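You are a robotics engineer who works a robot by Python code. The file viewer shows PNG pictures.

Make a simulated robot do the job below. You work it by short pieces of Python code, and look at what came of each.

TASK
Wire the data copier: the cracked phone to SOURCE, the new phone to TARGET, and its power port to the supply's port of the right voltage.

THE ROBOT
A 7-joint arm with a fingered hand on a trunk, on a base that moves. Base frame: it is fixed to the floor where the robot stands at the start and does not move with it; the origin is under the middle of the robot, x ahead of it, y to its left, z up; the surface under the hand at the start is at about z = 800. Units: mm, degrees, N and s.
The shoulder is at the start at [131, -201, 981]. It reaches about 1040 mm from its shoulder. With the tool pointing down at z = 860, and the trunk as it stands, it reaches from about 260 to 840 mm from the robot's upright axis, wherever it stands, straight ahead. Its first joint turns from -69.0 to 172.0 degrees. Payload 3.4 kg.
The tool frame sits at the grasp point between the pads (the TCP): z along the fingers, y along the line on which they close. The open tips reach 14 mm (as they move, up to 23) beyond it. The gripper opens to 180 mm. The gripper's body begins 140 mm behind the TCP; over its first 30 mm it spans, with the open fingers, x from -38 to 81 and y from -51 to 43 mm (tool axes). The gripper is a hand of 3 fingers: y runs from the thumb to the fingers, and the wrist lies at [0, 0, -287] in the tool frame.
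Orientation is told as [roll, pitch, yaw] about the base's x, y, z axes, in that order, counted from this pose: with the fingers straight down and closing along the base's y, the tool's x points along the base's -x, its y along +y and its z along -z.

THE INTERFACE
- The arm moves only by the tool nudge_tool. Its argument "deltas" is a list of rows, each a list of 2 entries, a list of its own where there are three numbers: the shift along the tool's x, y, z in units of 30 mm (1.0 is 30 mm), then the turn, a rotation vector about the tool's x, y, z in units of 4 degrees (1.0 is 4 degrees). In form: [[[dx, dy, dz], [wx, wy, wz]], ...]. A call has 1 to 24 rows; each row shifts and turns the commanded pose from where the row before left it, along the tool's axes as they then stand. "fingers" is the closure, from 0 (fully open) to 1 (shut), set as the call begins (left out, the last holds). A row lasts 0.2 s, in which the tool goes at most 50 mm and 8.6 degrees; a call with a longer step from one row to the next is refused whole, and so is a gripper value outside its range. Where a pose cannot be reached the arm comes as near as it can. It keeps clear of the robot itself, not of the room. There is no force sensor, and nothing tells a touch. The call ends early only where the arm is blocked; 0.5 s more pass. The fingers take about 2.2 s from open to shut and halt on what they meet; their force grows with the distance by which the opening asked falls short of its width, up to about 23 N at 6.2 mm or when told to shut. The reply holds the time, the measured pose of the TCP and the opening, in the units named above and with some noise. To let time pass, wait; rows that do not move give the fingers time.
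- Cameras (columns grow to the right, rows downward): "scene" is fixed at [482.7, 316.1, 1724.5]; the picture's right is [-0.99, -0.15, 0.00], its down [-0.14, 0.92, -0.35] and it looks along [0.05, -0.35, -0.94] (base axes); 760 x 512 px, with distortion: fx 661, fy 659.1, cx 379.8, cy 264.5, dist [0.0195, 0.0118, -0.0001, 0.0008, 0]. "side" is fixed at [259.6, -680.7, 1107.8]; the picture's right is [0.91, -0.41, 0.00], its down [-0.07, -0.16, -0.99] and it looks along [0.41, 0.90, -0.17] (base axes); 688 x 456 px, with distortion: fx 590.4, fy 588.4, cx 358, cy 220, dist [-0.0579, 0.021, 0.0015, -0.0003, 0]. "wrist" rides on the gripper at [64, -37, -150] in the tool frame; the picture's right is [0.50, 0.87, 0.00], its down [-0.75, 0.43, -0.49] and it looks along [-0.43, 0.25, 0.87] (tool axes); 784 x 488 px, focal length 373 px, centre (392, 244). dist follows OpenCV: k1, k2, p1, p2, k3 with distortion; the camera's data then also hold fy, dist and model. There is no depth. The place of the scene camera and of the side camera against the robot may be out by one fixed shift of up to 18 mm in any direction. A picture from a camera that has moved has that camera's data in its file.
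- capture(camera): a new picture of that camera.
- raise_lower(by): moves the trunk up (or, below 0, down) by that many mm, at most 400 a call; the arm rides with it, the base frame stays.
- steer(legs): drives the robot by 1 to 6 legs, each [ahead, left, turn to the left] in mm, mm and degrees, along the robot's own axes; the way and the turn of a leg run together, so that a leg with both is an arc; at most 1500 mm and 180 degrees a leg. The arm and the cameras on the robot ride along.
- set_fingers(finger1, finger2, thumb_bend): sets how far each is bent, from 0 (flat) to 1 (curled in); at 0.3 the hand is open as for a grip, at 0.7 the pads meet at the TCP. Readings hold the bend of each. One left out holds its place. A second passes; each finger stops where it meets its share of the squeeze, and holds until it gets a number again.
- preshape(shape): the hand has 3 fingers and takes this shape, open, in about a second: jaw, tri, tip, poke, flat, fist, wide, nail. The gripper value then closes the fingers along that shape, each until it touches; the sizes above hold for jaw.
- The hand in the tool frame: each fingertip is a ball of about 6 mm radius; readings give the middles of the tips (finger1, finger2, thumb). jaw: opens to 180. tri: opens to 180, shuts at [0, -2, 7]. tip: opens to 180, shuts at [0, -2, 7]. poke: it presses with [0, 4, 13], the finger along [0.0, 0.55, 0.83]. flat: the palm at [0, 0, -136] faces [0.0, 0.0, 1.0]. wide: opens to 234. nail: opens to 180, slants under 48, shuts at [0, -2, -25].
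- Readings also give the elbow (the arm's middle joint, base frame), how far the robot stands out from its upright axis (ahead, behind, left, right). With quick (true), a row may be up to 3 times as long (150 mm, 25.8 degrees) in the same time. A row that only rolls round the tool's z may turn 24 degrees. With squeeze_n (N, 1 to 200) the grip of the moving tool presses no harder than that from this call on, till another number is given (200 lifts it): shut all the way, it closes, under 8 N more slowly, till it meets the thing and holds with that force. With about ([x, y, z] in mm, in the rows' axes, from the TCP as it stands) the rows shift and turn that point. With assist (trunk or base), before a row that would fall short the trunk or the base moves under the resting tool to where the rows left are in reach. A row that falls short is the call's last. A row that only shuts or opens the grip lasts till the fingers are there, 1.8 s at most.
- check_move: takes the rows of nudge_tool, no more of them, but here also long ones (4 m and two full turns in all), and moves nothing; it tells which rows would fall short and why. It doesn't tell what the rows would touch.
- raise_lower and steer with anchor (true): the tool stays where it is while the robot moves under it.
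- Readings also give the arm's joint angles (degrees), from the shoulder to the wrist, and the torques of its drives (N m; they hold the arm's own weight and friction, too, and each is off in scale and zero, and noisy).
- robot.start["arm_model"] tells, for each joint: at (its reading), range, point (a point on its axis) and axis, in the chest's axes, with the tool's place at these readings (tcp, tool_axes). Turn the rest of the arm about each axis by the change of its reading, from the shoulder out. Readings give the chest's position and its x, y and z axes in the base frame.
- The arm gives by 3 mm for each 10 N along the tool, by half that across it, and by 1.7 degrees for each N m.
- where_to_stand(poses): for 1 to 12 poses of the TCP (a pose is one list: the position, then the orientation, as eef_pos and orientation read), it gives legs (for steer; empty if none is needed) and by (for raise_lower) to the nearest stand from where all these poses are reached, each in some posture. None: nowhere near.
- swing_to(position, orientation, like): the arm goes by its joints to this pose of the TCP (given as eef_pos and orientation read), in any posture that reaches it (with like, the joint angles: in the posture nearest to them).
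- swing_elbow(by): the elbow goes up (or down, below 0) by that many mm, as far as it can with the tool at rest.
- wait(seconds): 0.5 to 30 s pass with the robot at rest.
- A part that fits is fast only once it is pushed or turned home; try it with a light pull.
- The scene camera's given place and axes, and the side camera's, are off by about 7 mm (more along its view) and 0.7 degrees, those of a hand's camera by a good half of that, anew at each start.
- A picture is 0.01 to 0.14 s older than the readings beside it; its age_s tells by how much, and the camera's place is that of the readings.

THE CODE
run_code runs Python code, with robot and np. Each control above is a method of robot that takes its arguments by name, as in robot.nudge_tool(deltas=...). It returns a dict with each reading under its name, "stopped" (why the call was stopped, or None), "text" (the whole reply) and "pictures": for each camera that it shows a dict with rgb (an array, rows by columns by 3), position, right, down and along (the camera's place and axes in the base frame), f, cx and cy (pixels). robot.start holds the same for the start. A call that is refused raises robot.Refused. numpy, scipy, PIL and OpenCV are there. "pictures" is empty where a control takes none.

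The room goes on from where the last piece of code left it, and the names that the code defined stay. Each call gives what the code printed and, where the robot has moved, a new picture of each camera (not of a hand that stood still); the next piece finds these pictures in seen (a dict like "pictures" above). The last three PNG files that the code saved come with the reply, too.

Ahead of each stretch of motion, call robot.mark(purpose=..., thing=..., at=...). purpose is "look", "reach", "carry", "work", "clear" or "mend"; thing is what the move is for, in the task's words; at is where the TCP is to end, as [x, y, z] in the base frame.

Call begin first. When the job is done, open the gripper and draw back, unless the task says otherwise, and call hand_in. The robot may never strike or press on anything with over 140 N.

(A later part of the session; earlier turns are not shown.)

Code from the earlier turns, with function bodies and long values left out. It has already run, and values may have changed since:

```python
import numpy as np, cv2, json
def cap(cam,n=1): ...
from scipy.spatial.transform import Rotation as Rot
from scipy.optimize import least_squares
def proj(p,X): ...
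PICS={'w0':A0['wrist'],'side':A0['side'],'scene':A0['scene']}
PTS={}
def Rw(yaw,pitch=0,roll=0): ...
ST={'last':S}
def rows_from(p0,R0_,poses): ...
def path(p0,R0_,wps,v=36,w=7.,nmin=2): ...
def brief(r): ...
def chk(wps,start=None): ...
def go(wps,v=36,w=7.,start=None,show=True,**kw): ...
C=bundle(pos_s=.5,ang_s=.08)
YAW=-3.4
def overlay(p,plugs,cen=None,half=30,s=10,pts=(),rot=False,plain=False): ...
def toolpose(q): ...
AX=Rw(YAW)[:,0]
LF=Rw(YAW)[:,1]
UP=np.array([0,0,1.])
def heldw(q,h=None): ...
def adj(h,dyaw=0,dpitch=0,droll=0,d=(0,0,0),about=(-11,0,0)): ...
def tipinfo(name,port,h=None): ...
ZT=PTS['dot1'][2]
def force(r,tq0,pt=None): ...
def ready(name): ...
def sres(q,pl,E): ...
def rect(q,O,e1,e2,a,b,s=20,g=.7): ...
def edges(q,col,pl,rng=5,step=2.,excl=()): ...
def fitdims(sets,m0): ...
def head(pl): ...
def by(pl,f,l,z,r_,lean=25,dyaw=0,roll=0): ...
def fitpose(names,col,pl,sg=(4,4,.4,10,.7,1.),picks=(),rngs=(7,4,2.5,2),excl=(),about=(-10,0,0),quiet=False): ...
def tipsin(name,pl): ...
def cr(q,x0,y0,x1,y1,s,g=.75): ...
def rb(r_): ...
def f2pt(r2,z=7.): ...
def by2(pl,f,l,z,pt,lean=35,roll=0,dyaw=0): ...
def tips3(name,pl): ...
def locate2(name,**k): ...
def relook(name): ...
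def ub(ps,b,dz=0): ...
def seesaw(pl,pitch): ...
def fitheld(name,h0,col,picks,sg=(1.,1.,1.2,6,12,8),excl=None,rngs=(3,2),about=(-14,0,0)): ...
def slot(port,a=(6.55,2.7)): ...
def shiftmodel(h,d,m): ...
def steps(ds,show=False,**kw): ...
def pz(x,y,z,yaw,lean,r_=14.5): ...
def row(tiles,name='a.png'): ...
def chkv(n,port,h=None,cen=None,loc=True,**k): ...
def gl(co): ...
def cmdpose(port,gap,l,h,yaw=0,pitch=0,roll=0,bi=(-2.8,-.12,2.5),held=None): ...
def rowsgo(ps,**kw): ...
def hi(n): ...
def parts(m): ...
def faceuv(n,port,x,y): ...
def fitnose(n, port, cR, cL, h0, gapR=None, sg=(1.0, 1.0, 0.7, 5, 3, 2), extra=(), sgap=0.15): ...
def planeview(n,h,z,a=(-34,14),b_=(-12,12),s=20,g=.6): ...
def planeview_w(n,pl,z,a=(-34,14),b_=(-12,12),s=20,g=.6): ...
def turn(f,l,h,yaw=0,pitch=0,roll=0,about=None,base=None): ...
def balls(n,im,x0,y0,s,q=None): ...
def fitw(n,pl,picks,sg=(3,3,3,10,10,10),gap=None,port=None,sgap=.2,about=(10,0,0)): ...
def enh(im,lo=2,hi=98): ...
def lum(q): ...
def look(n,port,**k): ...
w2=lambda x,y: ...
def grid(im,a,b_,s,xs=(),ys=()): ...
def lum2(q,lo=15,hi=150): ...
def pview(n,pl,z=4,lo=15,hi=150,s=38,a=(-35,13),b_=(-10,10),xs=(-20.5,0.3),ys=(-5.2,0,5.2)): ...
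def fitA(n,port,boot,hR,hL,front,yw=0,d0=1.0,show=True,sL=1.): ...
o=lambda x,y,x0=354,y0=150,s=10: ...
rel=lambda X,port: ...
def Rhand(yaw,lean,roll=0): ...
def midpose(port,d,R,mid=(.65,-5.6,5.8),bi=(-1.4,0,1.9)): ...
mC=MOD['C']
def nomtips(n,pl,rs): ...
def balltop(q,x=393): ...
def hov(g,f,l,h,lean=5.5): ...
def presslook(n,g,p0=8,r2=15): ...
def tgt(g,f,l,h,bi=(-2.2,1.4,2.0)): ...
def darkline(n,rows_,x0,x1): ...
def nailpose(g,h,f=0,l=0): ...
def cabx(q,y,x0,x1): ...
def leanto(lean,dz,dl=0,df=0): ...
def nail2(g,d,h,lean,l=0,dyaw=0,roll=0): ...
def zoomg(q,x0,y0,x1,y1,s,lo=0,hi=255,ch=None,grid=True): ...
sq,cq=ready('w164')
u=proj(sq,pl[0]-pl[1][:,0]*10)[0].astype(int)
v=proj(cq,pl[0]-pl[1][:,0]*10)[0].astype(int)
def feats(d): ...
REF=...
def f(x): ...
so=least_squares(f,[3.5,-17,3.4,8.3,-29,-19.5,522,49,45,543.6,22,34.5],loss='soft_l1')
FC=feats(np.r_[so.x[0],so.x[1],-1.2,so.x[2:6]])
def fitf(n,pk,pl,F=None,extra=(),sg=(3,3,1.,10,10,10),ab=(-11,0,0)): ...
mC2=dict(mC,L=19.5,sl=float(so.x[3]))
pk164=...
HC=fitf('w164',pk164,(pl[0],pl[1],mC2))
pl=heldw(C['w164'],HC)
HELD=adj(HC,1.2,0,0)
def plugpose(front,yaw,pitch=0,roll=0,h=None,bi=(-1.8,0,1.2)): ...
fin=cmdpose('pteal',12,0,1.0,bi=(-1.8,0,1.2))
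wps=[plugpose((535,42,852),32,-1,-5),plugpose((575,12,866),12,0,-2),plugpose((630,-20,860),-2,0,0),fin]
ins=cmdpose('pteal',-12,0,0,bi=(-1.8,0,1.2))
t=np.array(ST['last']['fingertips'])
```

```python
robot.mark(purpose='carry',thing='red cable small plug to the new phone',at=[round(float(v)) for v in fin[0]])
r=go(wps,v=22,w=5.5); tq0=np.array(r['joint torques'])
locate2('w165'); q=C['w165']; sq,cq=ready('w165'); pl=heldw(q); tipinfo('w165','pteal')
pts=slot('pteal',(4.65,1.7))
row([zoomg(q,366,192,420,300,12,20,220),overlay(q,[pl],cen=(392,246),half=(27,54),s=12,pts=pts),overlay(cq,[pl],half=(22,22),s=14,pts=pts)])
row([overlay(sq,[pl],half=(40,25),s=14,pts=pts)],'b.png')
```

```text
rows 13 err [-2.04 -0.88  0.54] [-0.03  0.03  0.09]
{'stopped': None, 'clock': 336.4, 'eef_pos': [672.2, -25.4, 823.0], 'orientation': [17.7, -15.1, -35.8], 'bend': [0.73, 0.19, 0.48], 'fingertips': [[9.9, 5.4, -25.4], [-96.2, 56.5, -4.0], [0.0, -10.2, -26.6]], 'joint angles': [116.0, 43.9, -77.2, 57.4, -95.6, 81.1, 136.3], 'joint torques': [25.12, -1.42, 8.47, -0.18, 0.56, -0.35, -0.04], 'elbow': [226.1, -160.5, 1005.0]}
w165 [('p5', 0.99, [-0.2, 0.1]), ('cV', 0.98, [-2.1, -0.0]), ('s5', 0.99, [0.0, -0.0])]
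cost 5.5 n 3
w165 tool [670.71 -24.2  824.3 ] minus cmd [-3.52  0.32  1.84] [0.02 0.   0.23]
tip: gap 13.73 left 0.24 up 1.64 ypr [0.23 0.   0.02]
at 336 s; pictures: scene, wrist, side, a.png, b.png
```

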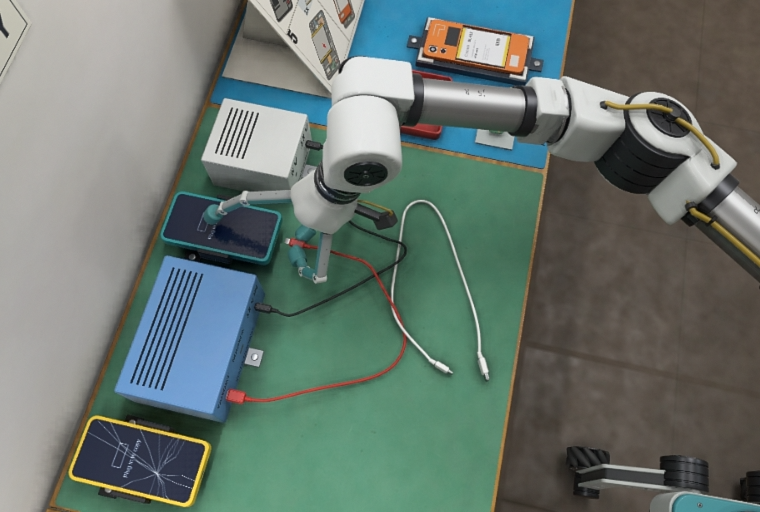

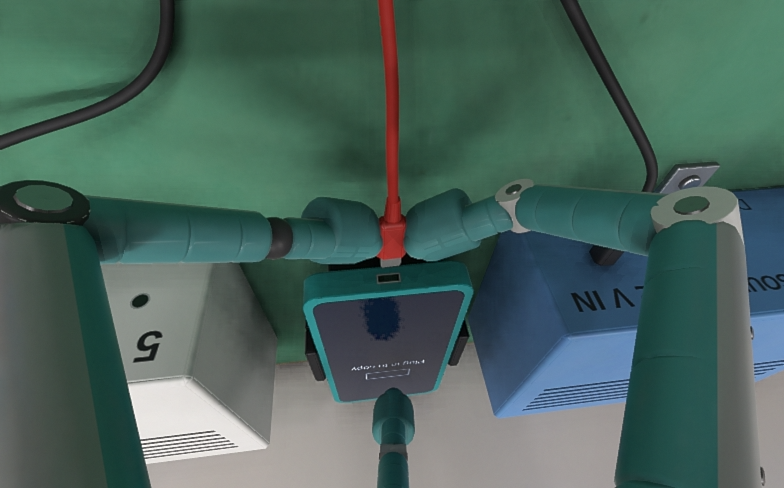

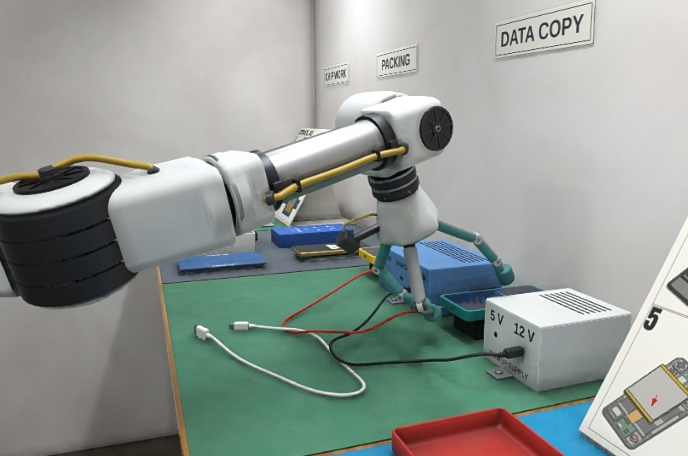

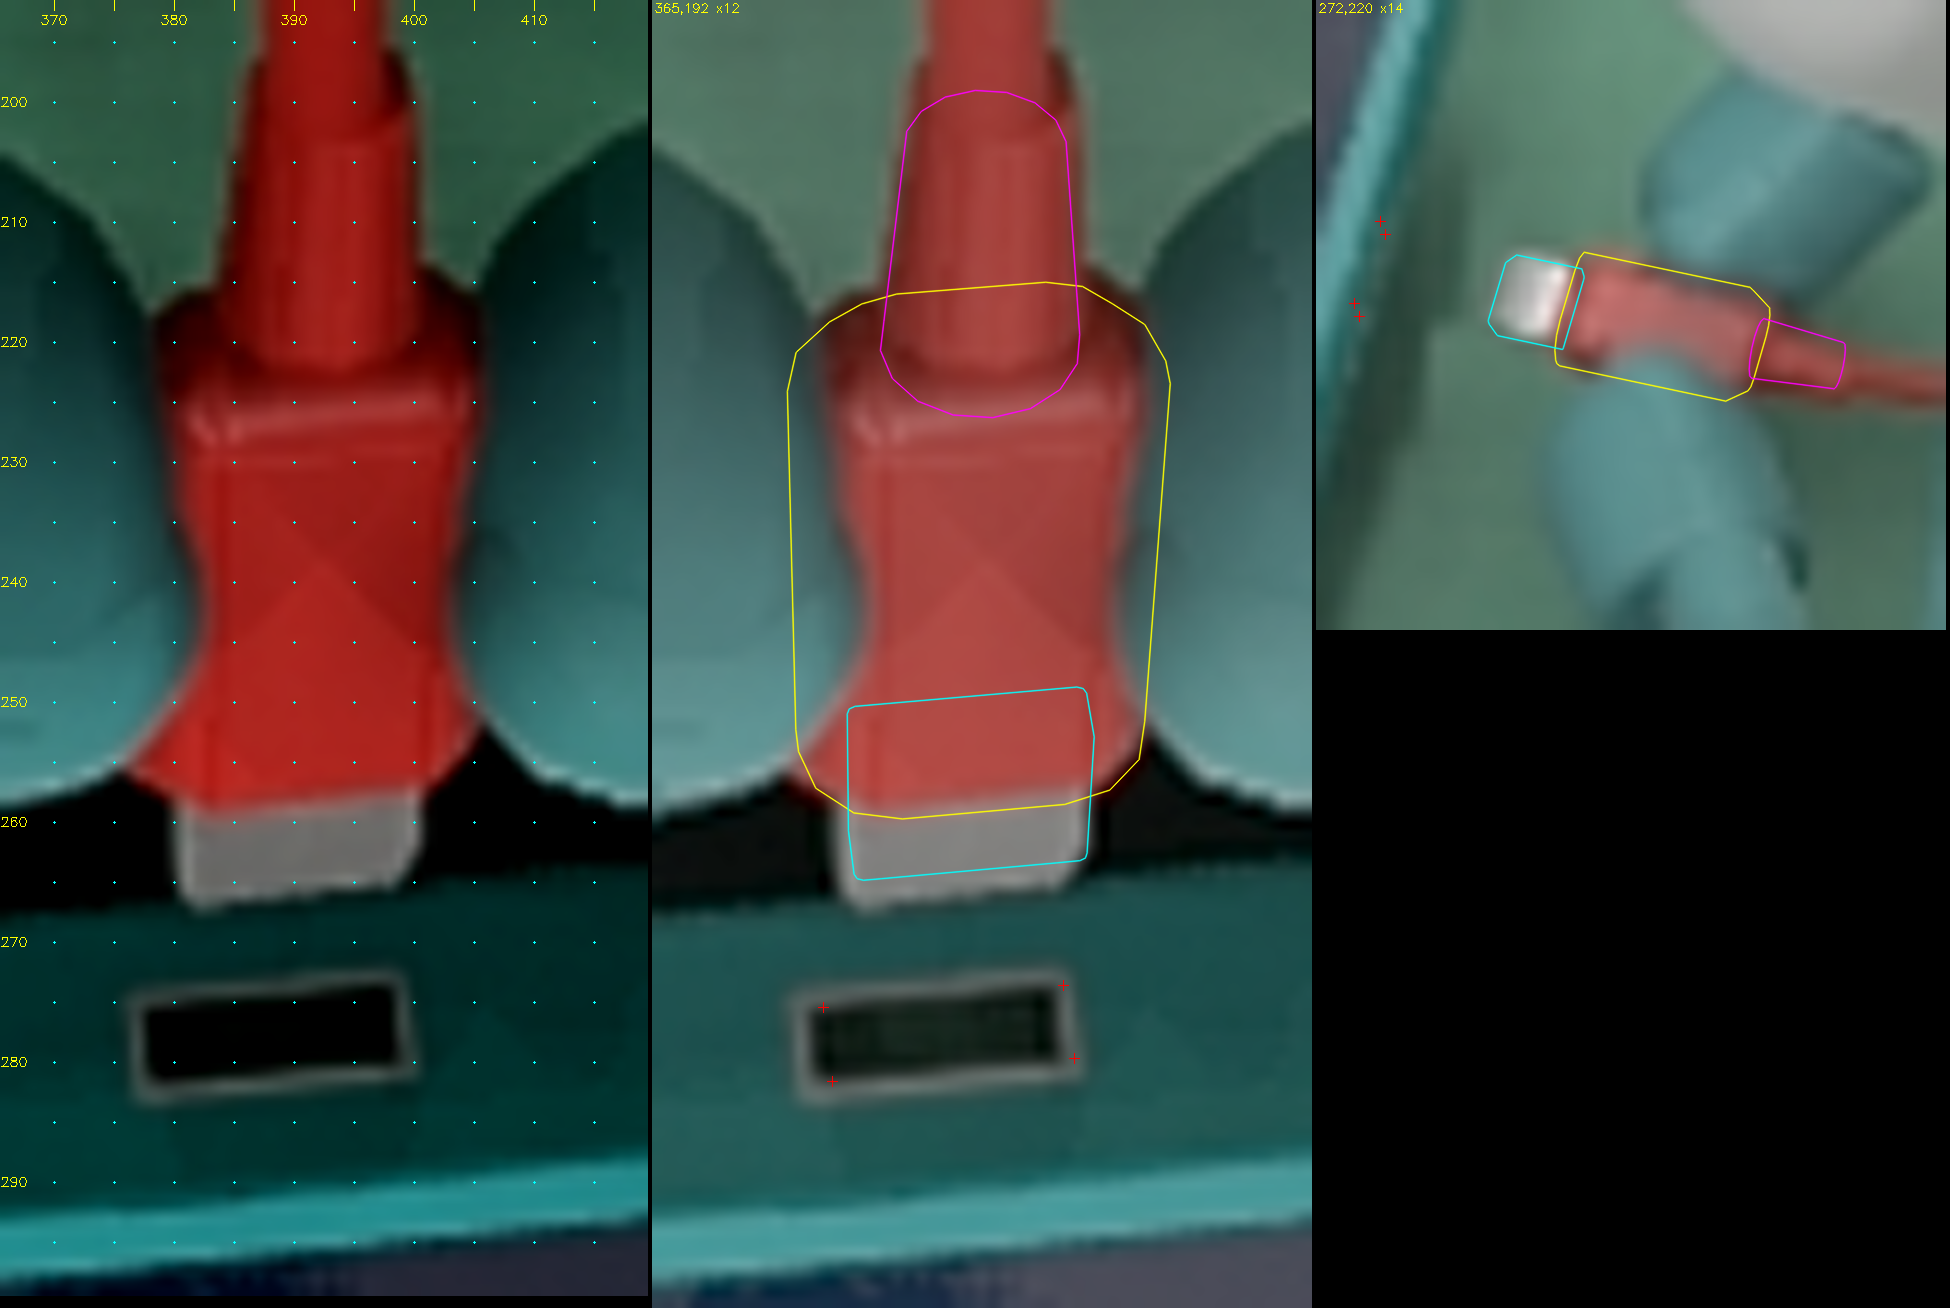

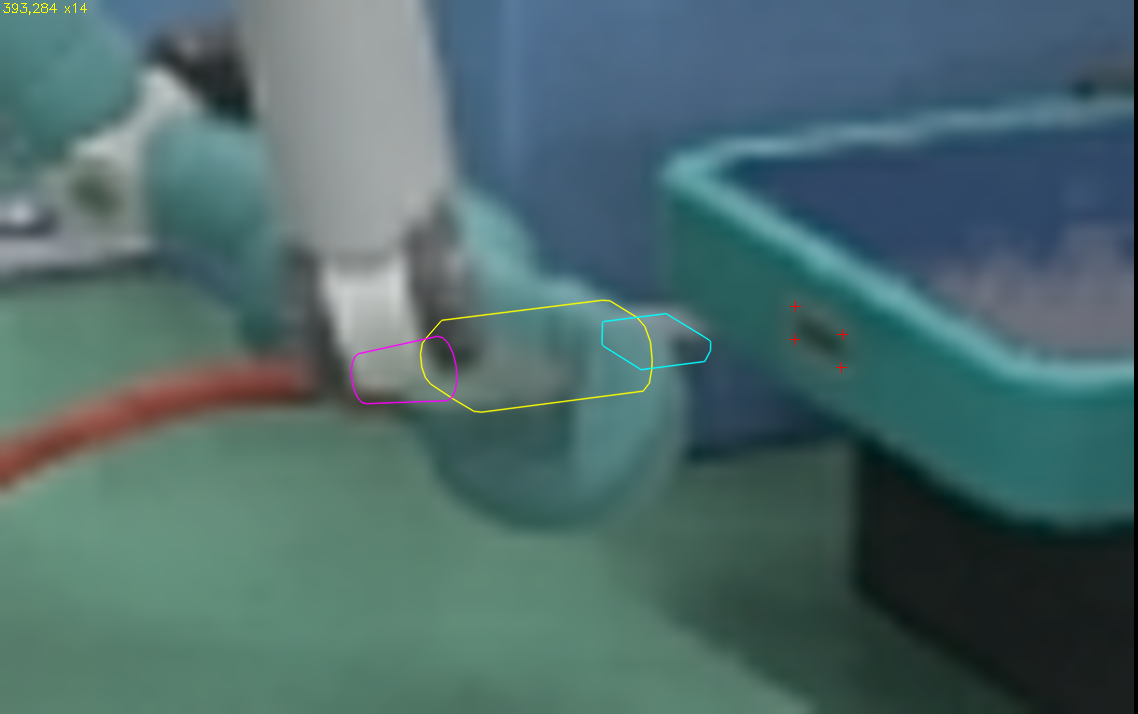

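```python
def slotfix(n,port,cs,a=(4.65,1.7)):
    # cs: inner slot corners in picture order TL,TR,BL,BR ; shifts the camera so they match
    q=C[n]; X=[PTS[port]+LF*a[0]*i+UP*a[1]*j for i,j in ((-1,-1),(1,-1),(-1,1),(1,1))]
    d=(np.array(cs)-proj(q,X)); print('slot px off',d.round(1).tolist()); d=d.mean(0)
    dep=(PTS[port]-q['position'])@q['along']; q['position']=q['position']-(q['right']*d[0]+q['down']*d[1])*dep/q['f']
slotfix('w165','pteal',[(377.3,276.0),(398.0,273.7),(378.0,282.0),(399.0,279.8)])
pk={'rR':(383.3,229.7),'rL':(402.0,228.3),'fR':(382.7,259.3),'fL':(400.6,257.5),'sR':(381.7,267.3),'sL':(398.3,265.3),'bt':(393.3,203.8),'bL':(400.0,198.5),'bR':(386.3,199),'ro':(392.3,222.4)}
H2_=fitf('w165',pk,heldw(C['w165']),sg=(3,3,.6,10,10,10)); tipinfo('w165','pteal',H2_)
pl=heldw(C['w165'],H2_)
row([zoomg(sq,432,296,462,318,30,20,180),overlay(sq,[pl],cen=(447,307),half=(15,11),s=30,pts=pts)])
u=proj(cq,pl[0])[0].astype(int)
row([zoomg(cq,268,228,314,256,21,20,230),overlay(cq,[pl],cen=(291,242),half=(23,14),s=21,pts=pts)],'b.png')
```

```text
slot px off [[-1.5, 0.5], [-0.8, 0.1], [-1.6, 0.3], [-0.8, 0.0]]
dx [-0.15 -0.15  0.04 -1.23 -3.8   0.03] sd [0.63 0.1  0.5  0.2  0.46 1.01] res [-0.   0.1  1.4  0.4  0.2 -1.4 -0.9  0.2 -0.1 -0.8  0.1  1.5  0.6 -1.4 -1.2 -0.1 -2.5  1.   2.1  0.2]
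P [668.54 -26.73 843.  ] ypr [-4.4  -3.79  0.04]
tips in plug [[-13.1, 9.5, 4.5], [-12.1, -9.0, 3.5]]
tip: gap 14.00 left 0.22 up 2.91 ypr [-1.   -3.79  0.04]
at 336 s; pictures: a.png, b.png
```

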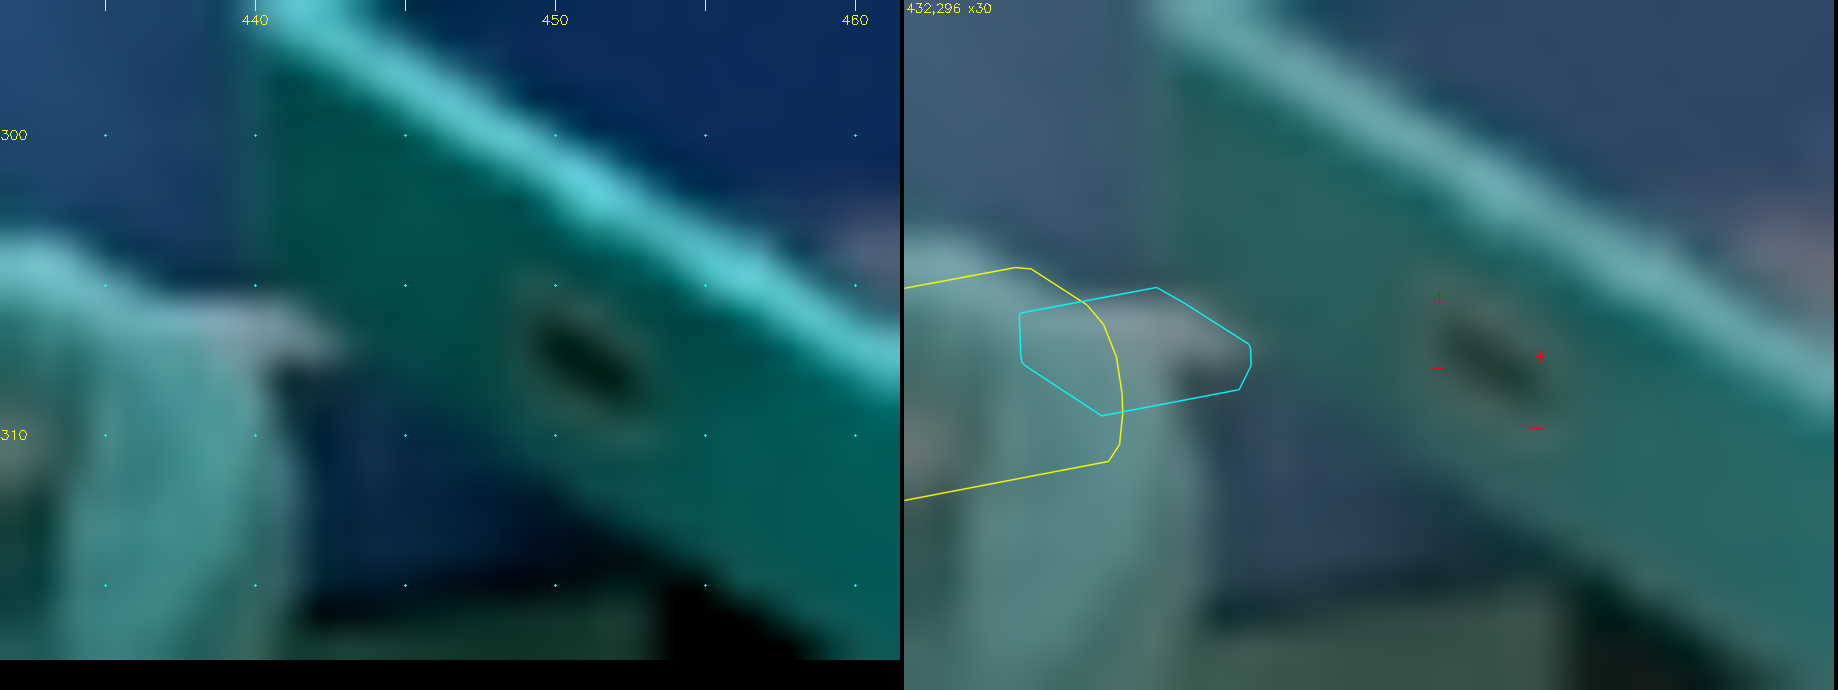

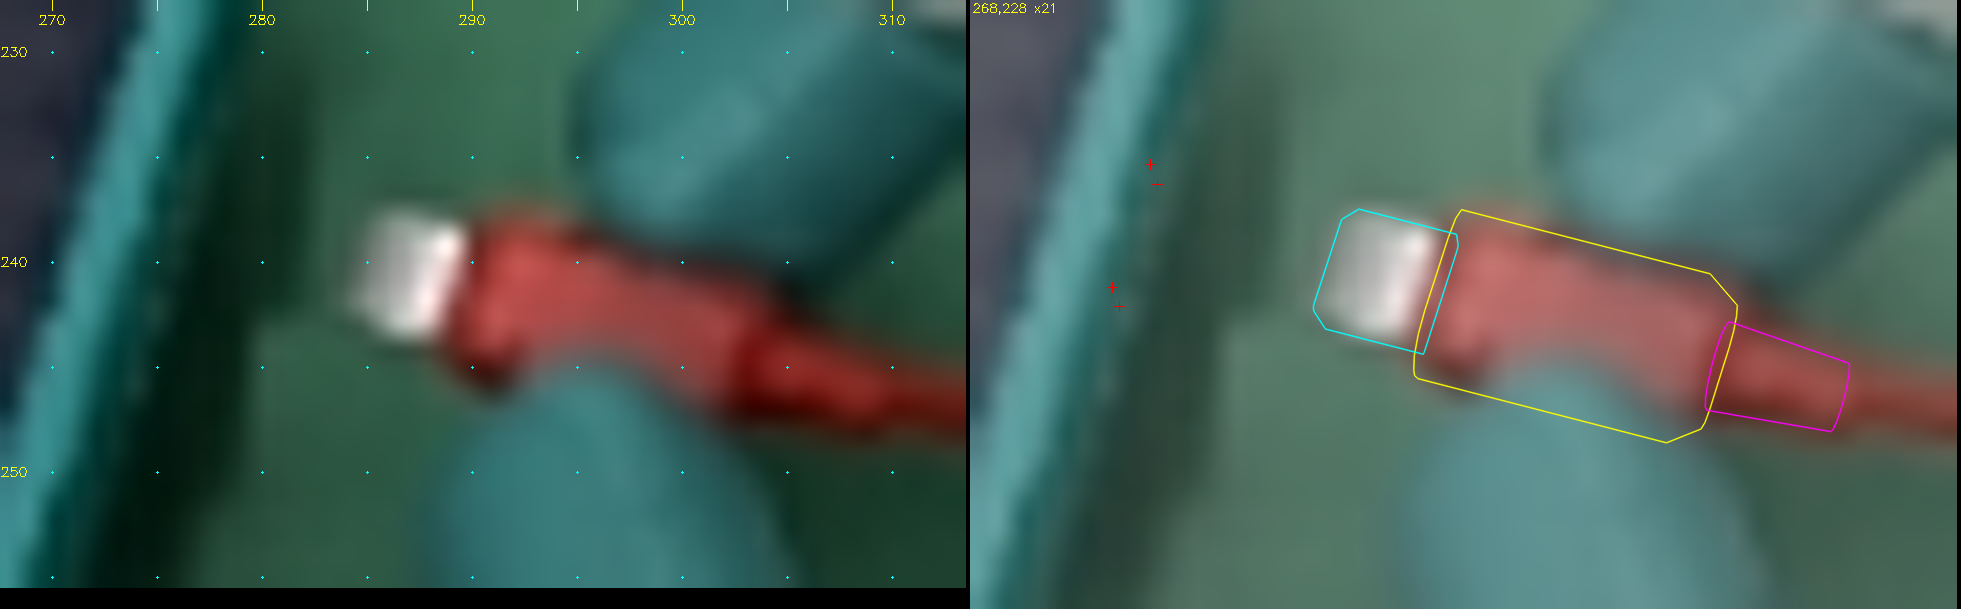

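```python
HELD=H2_
robot.mark(purpose='carry',thing='red cable small plug to the new phone',at=[682,-25,820])
r=go([turn(11.8,-0.2,-2.7,yaw=0.4,pitch=3.6)],v=5,w=2.); print('F',force(r,tq0))
def lookC(n,port,h=None):
    locate2(n); q=C[n]; sq,cq=ready(n); pl=heldw(q,h); tipinfo(n,port,h); pts=slot(port,(4.65,1.7))
    u=proj(sq,PTS[port])[0].astype(int); v=proj(cq,PTS[port])[0].astype(int)
    row([zoomg(q,368,192,416,286,14,20,200),overlay(q,[pl],cen=(392,239),half=(24,47),s=14,pts=pts),overlay(cq,[pl],cen=v+[12,3],half=(20,20),s=14,pts=pts)])
    row([zoomg(sq,u[0]-18,u[1]-11,u[0]+12,u[1]+11,30,20,180),overlay(sq,[pl],cen=u-[3,0],half=(15,11),s=30,pts=pts)],'b.png')
lookC('w166','pteal')
```

```text
rows 5 err [-1.88 -1.1   1.24] [ 0.1  -0.24 -0.21]
{'stopped': None, 'clock': 338.7, 'eef_pos': [682.9, -26.5, 821.4], 'orientation': [16.0, -12.2, -35.3], 'bend': [0.73, 0.19, 0.48], 'fingertips': [[9.9, 5.4, -25.4], [-96.2, 56.5, -4.0], [0.3, -10.1, -27.1]], 'joint angles': [116.7, 39.4, -77.4, 48.2, -94.6, 84.0, 132.0], 'joint torques': [27.02, -0.51, 7.86, 0.54, 0.69, -0.16, -0.03], 'elbow': [245.3, -140.0, 1017.0]}
F [-1.18 -0.24  1.33]
w166 [('p5', 0.98, [-0.4, 0.1]), ('s5', 0.88, [-0.2, 0.1])]
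cost 1.4 n 2
w166 tool [682.11 -26.12 821.08] minus cmd [-2.67 -0.72  0.92] [ 0.21 -0.2  -0.19]
tip: gap 1.30 left -1.62 up -0.68 ypr [-1.02 -0.38  0.18]
at 339 s; pictures: scene, wrist, side, a.png, b.png
```

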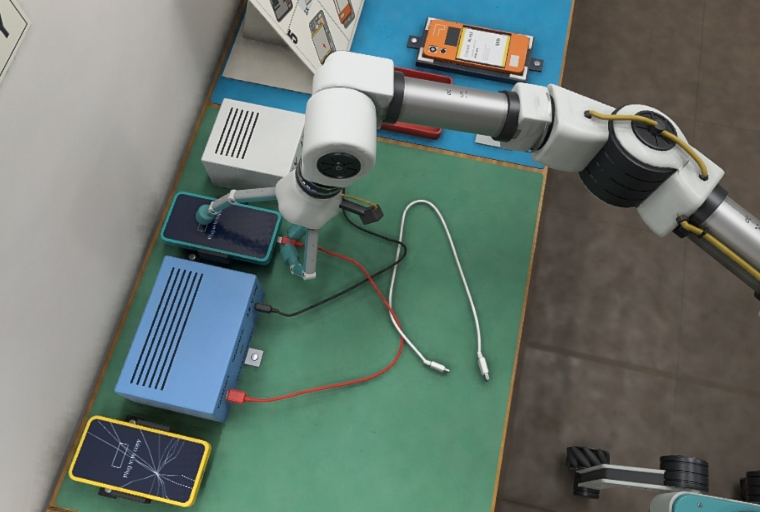

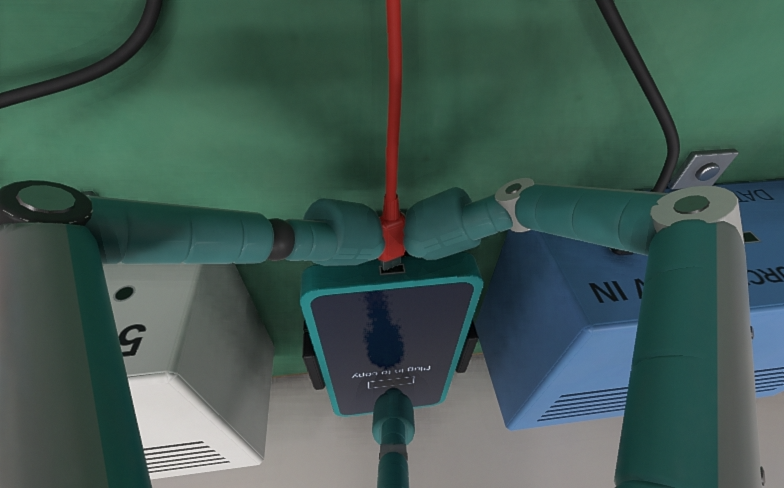

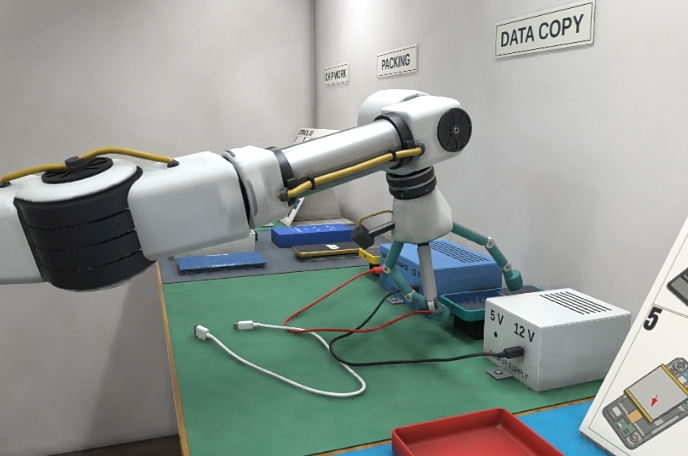

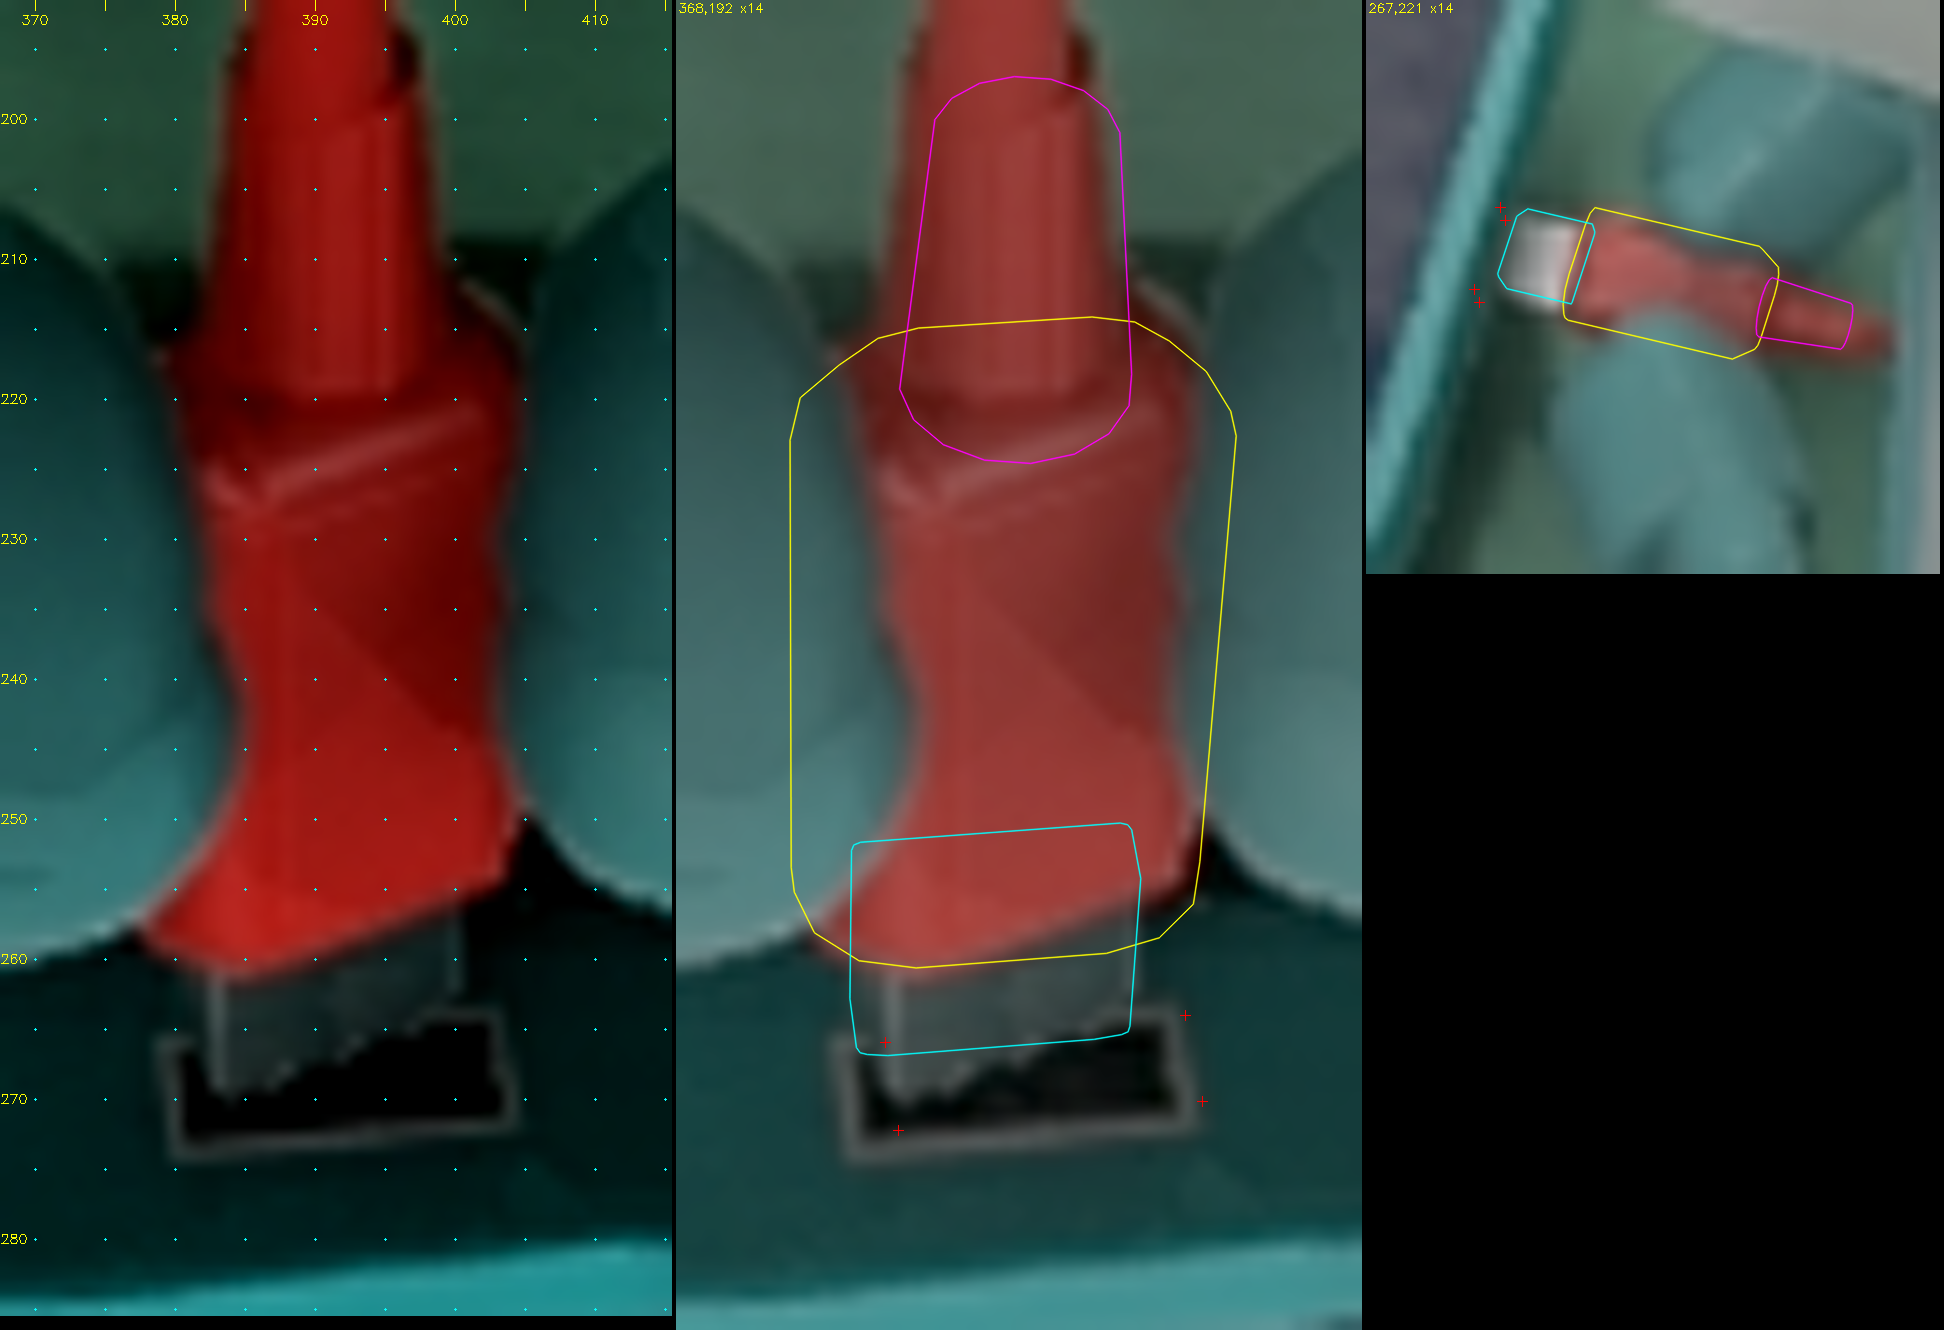

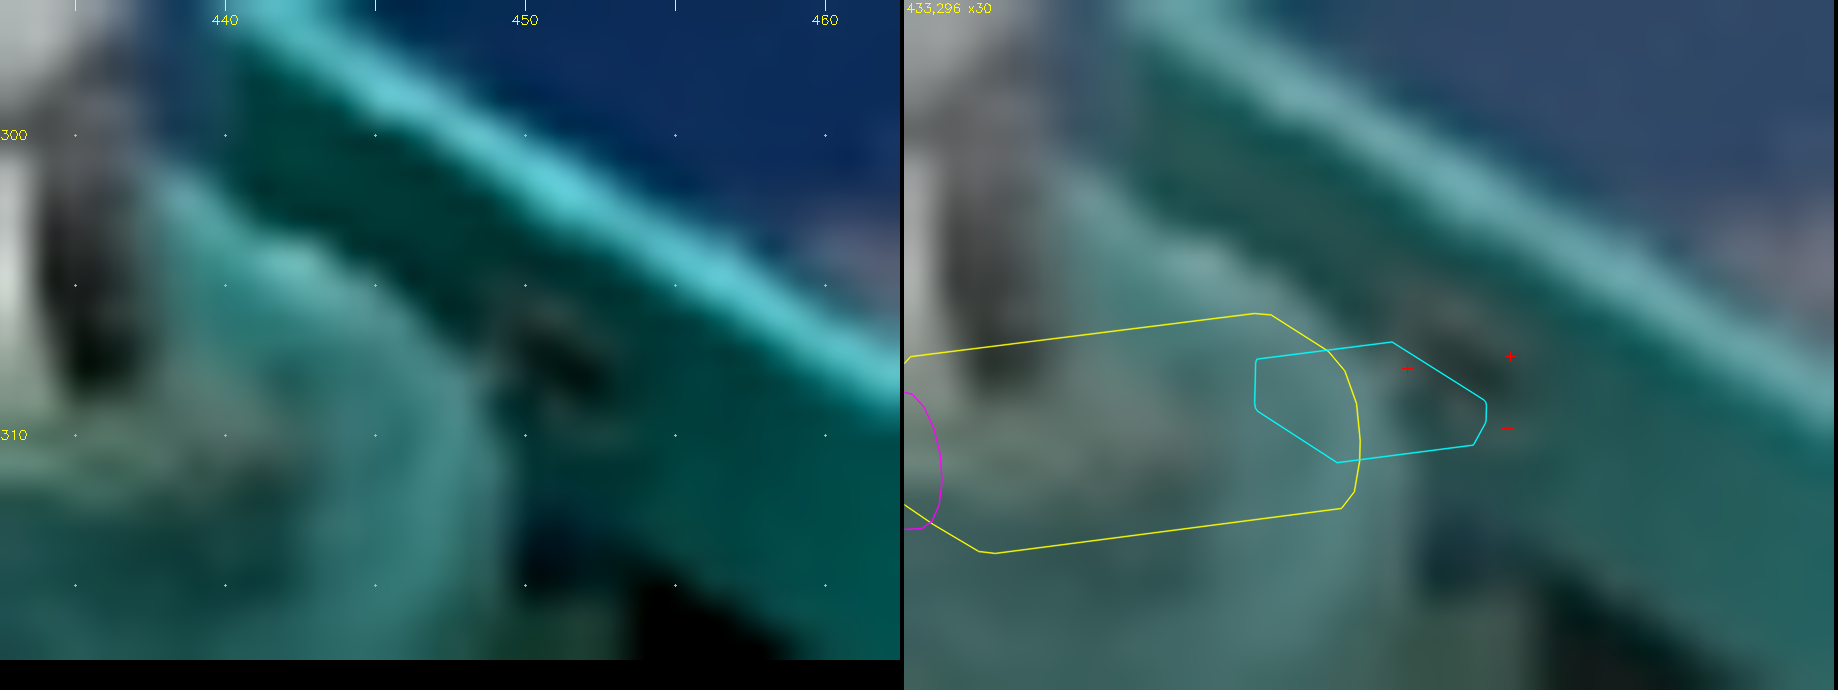

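```python
slotfix('w166','pteal',[(380.0,266.6),(402.0,264.6),(381.0,273.0),(403.0,271.0)])
pk={'rR':(387.3,229.9),'fR':(386.7,261.3),'fL':(403.2,254.0),'sR':(383.6,270.3),'sL':(399.3,263.8),'bL':(397.6,195.8),'bR':(384.0,197.5)}
H3_=fitf('w166',pk,adj(heldw(C['w166']),0,0,-20),sg=(3,3,.6,10,10,20)); tipinfo('w166','pteal',H3_)
q=C['w166']; pl=heldw(q,H3_); sq,cq=ready('w166'); qn=cap('wrist',3)
row([overlay(q,[pl],cen=(392,239),half=(24,47),s=14,pts=slot('pteal',(4.65,1.7))),zoomg(qn,368,192,416,286,14,20,200),overlay(cq,[pl],half=(20,20),s=14)])
for s_ in (-1,1):
    for z_ in (-1,1): print(s_,z_,((pl[0]+pl[1]@[7.8,s_*3.4,z_*.6]-PTS['pteal'])@Rw(YAW)).round(1))
```

```text
slot px off [[-2.5, 0.6], [-2.0, 0.6], [-2.4, 0.7], [-2.1, 0.8]]
dx [-1.12 -0.41  0.58  0.46 -2.39 -0.38] sd [1.05 0.49 0.84 0.38 0.56 1.6 ] res [-1.   0.   1.7 -2.7 -0.6  1.4  1.1 -1.  -1.1  1.  -0.8 -4.1  2.3  3.9]
P [679.82 -28.19 840.87] ypr [ -3.17  -2.47 -20.22]
tips in plug [[-11.6, 7.7, 7.0], [-11.4, -9.3, 0.1]]
tip: gap 2.64 left -0.40 up 0.60 ypr [  0.23  -2.47 -20.22]
-1 -1 [-2.7 -3.8  1.2]
-1 1 [-2.7 -3.4  2.3]
1 -1 [-2.6  2.6 -1.1]
1 1 [-2.6  3.  -0. ]
at 339 s; pictures: a.png
```

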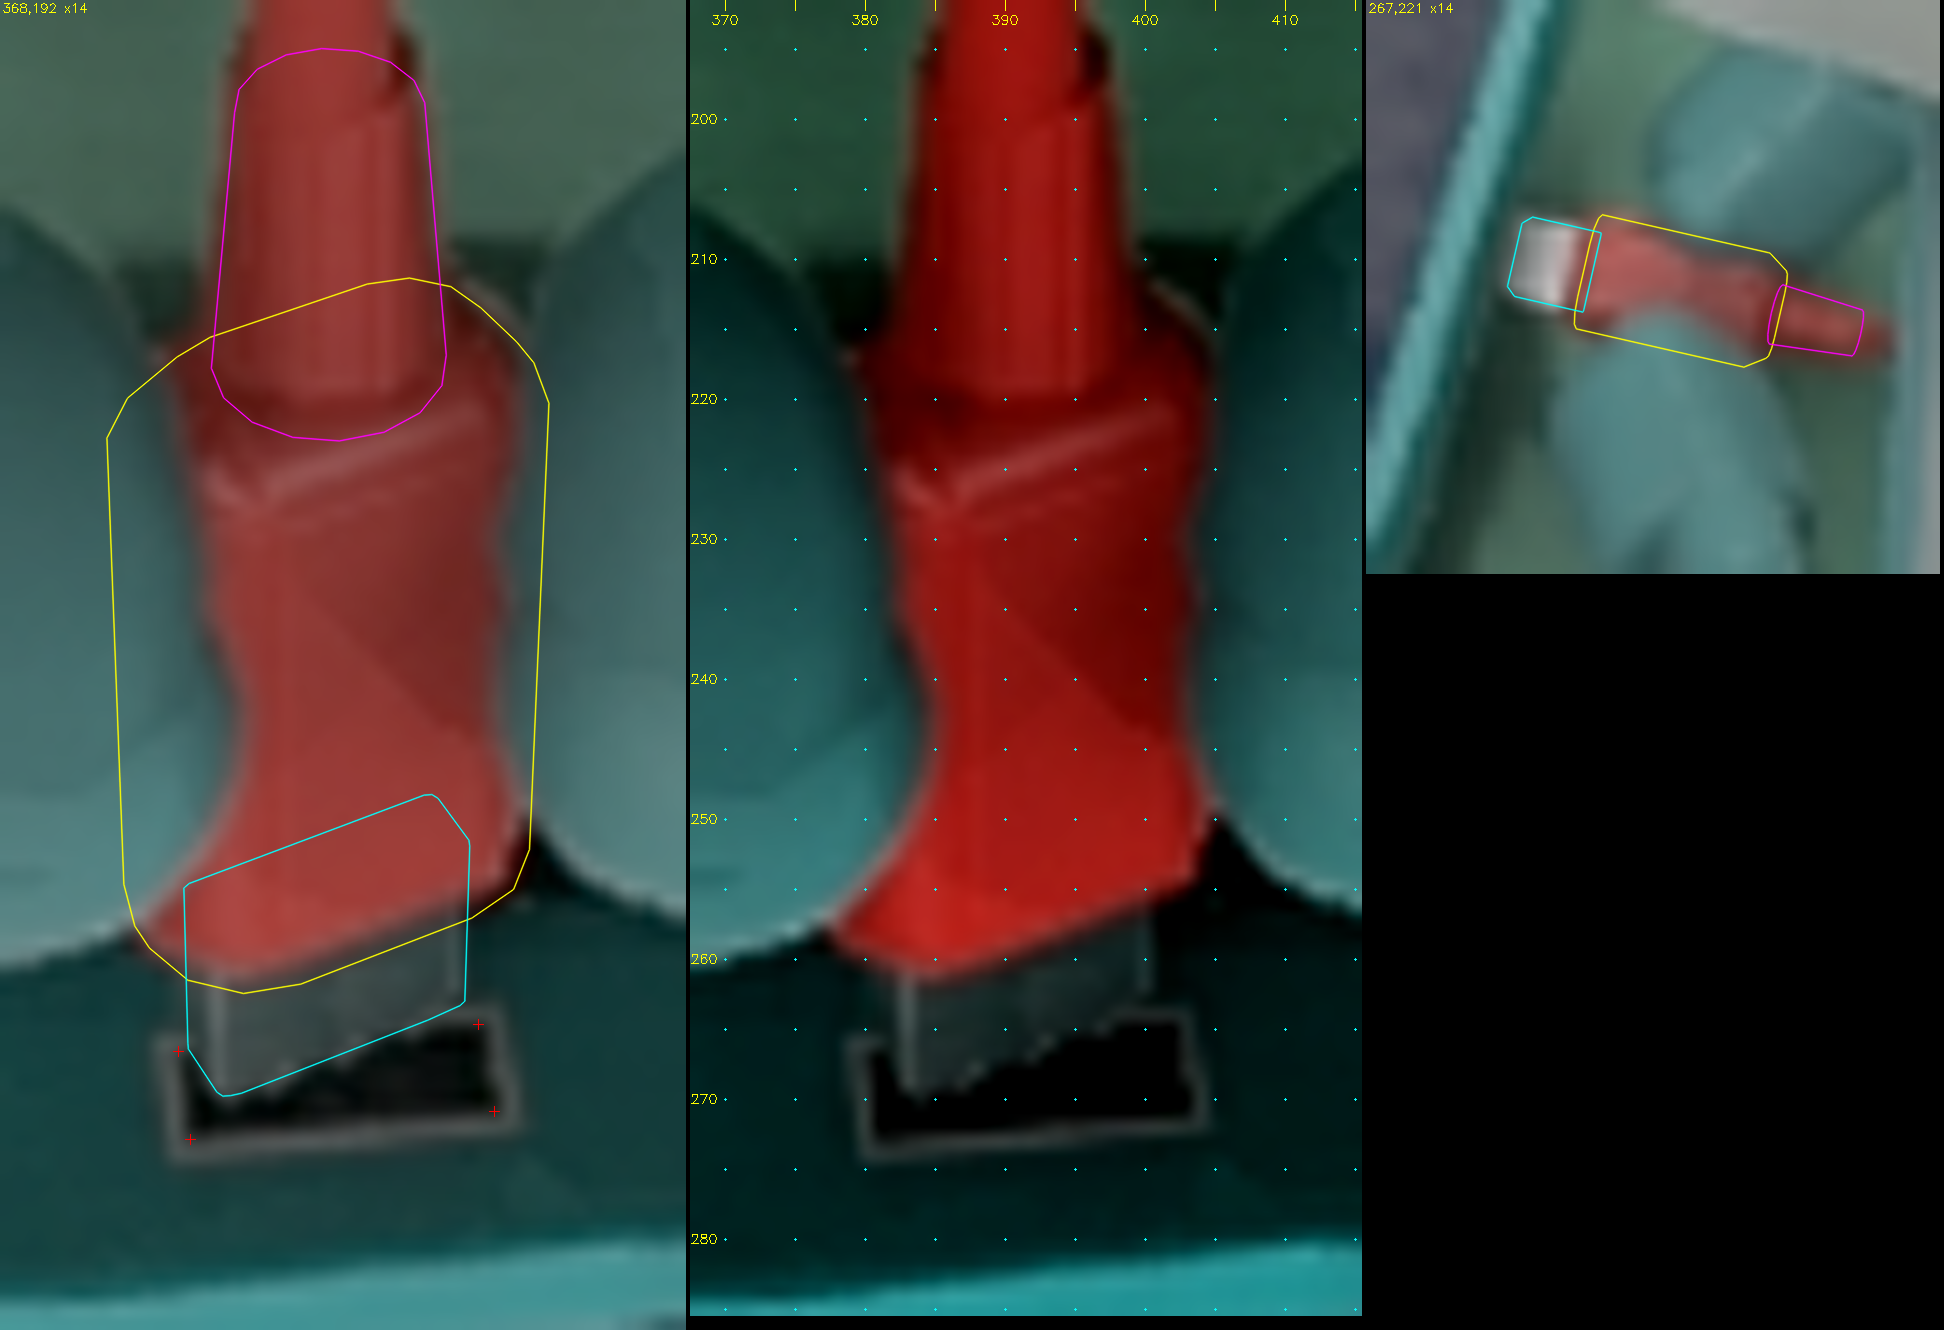

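```python
HELD=H3_
tgt=turn(-0.3,0.4,-0.5,yaw=0,pitch=1.8,roll=20)
rr=robot.check_move(deltas=rows_from(*ST['cmd'],[tgt,(tgt[0]+AX*12,tgt[1])])); print(rr['text'])
assert 'every row is in reach' in rr['text']
robot.mark(purpose='carry',thing='red cable small plug to the new phone',at=[round(float(v)) for v in tgt[0]])
r=rowsgo([turn(-0.8,.1,-.1,0,.6,7),turn(-0.8,.3,-.3,0,1.2,14),tgt]); brief(r); tq0=np.array(r['joint torques'])
lookC('w167','pteal')
```

```text
every row is in reach
fingertips at the last pose, as now bent (base frame): [[683.0, -20.0, 847.0], [801.0, -41.0, 855.0], [682.0, -37.0, 840.0]]
{'stopped': None, 'clock': 339.7, 'eef_pos': [683.7, -18.7, 822.7], 'orientation': [31.8, 0.6, -37.2], 'bend': [0.73, 0.19, 0.48], 'fingertips': [[9.9, 5.4, -25.4], [-96.2, 56.5, -4.0], [0.3, -10.1, -27.1]], 'joint angles': [110.3, 40.6, -68.5, 39.3, -80.7, 83.5, 125.2], 'joint torques': [26.28, 0.92, 7.17, 1.87, 0.96, -0.28, -0.03], 'elbow': [245.0, -146.4, 983.7]}
w167 [('psrc', 0.96, [-3.3, 0.7]), ('cDA', 0.88, [-1.5, 0.9]), ('cET', 0.86, [-1.7, 0.9])]
cost 22.3 n 3
w167 tool [682.76 -16.69 822.35] minus cmd [-1.59  1.55  0.23] [ 0.21  0.21 -0.2 ]
tip: gap 1.69 left 1.37 up -0.57 ypr [-0.58 -0.27 -0.25]
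at 340 s; pictures: scene, wrist, side, a.png, b.png
```

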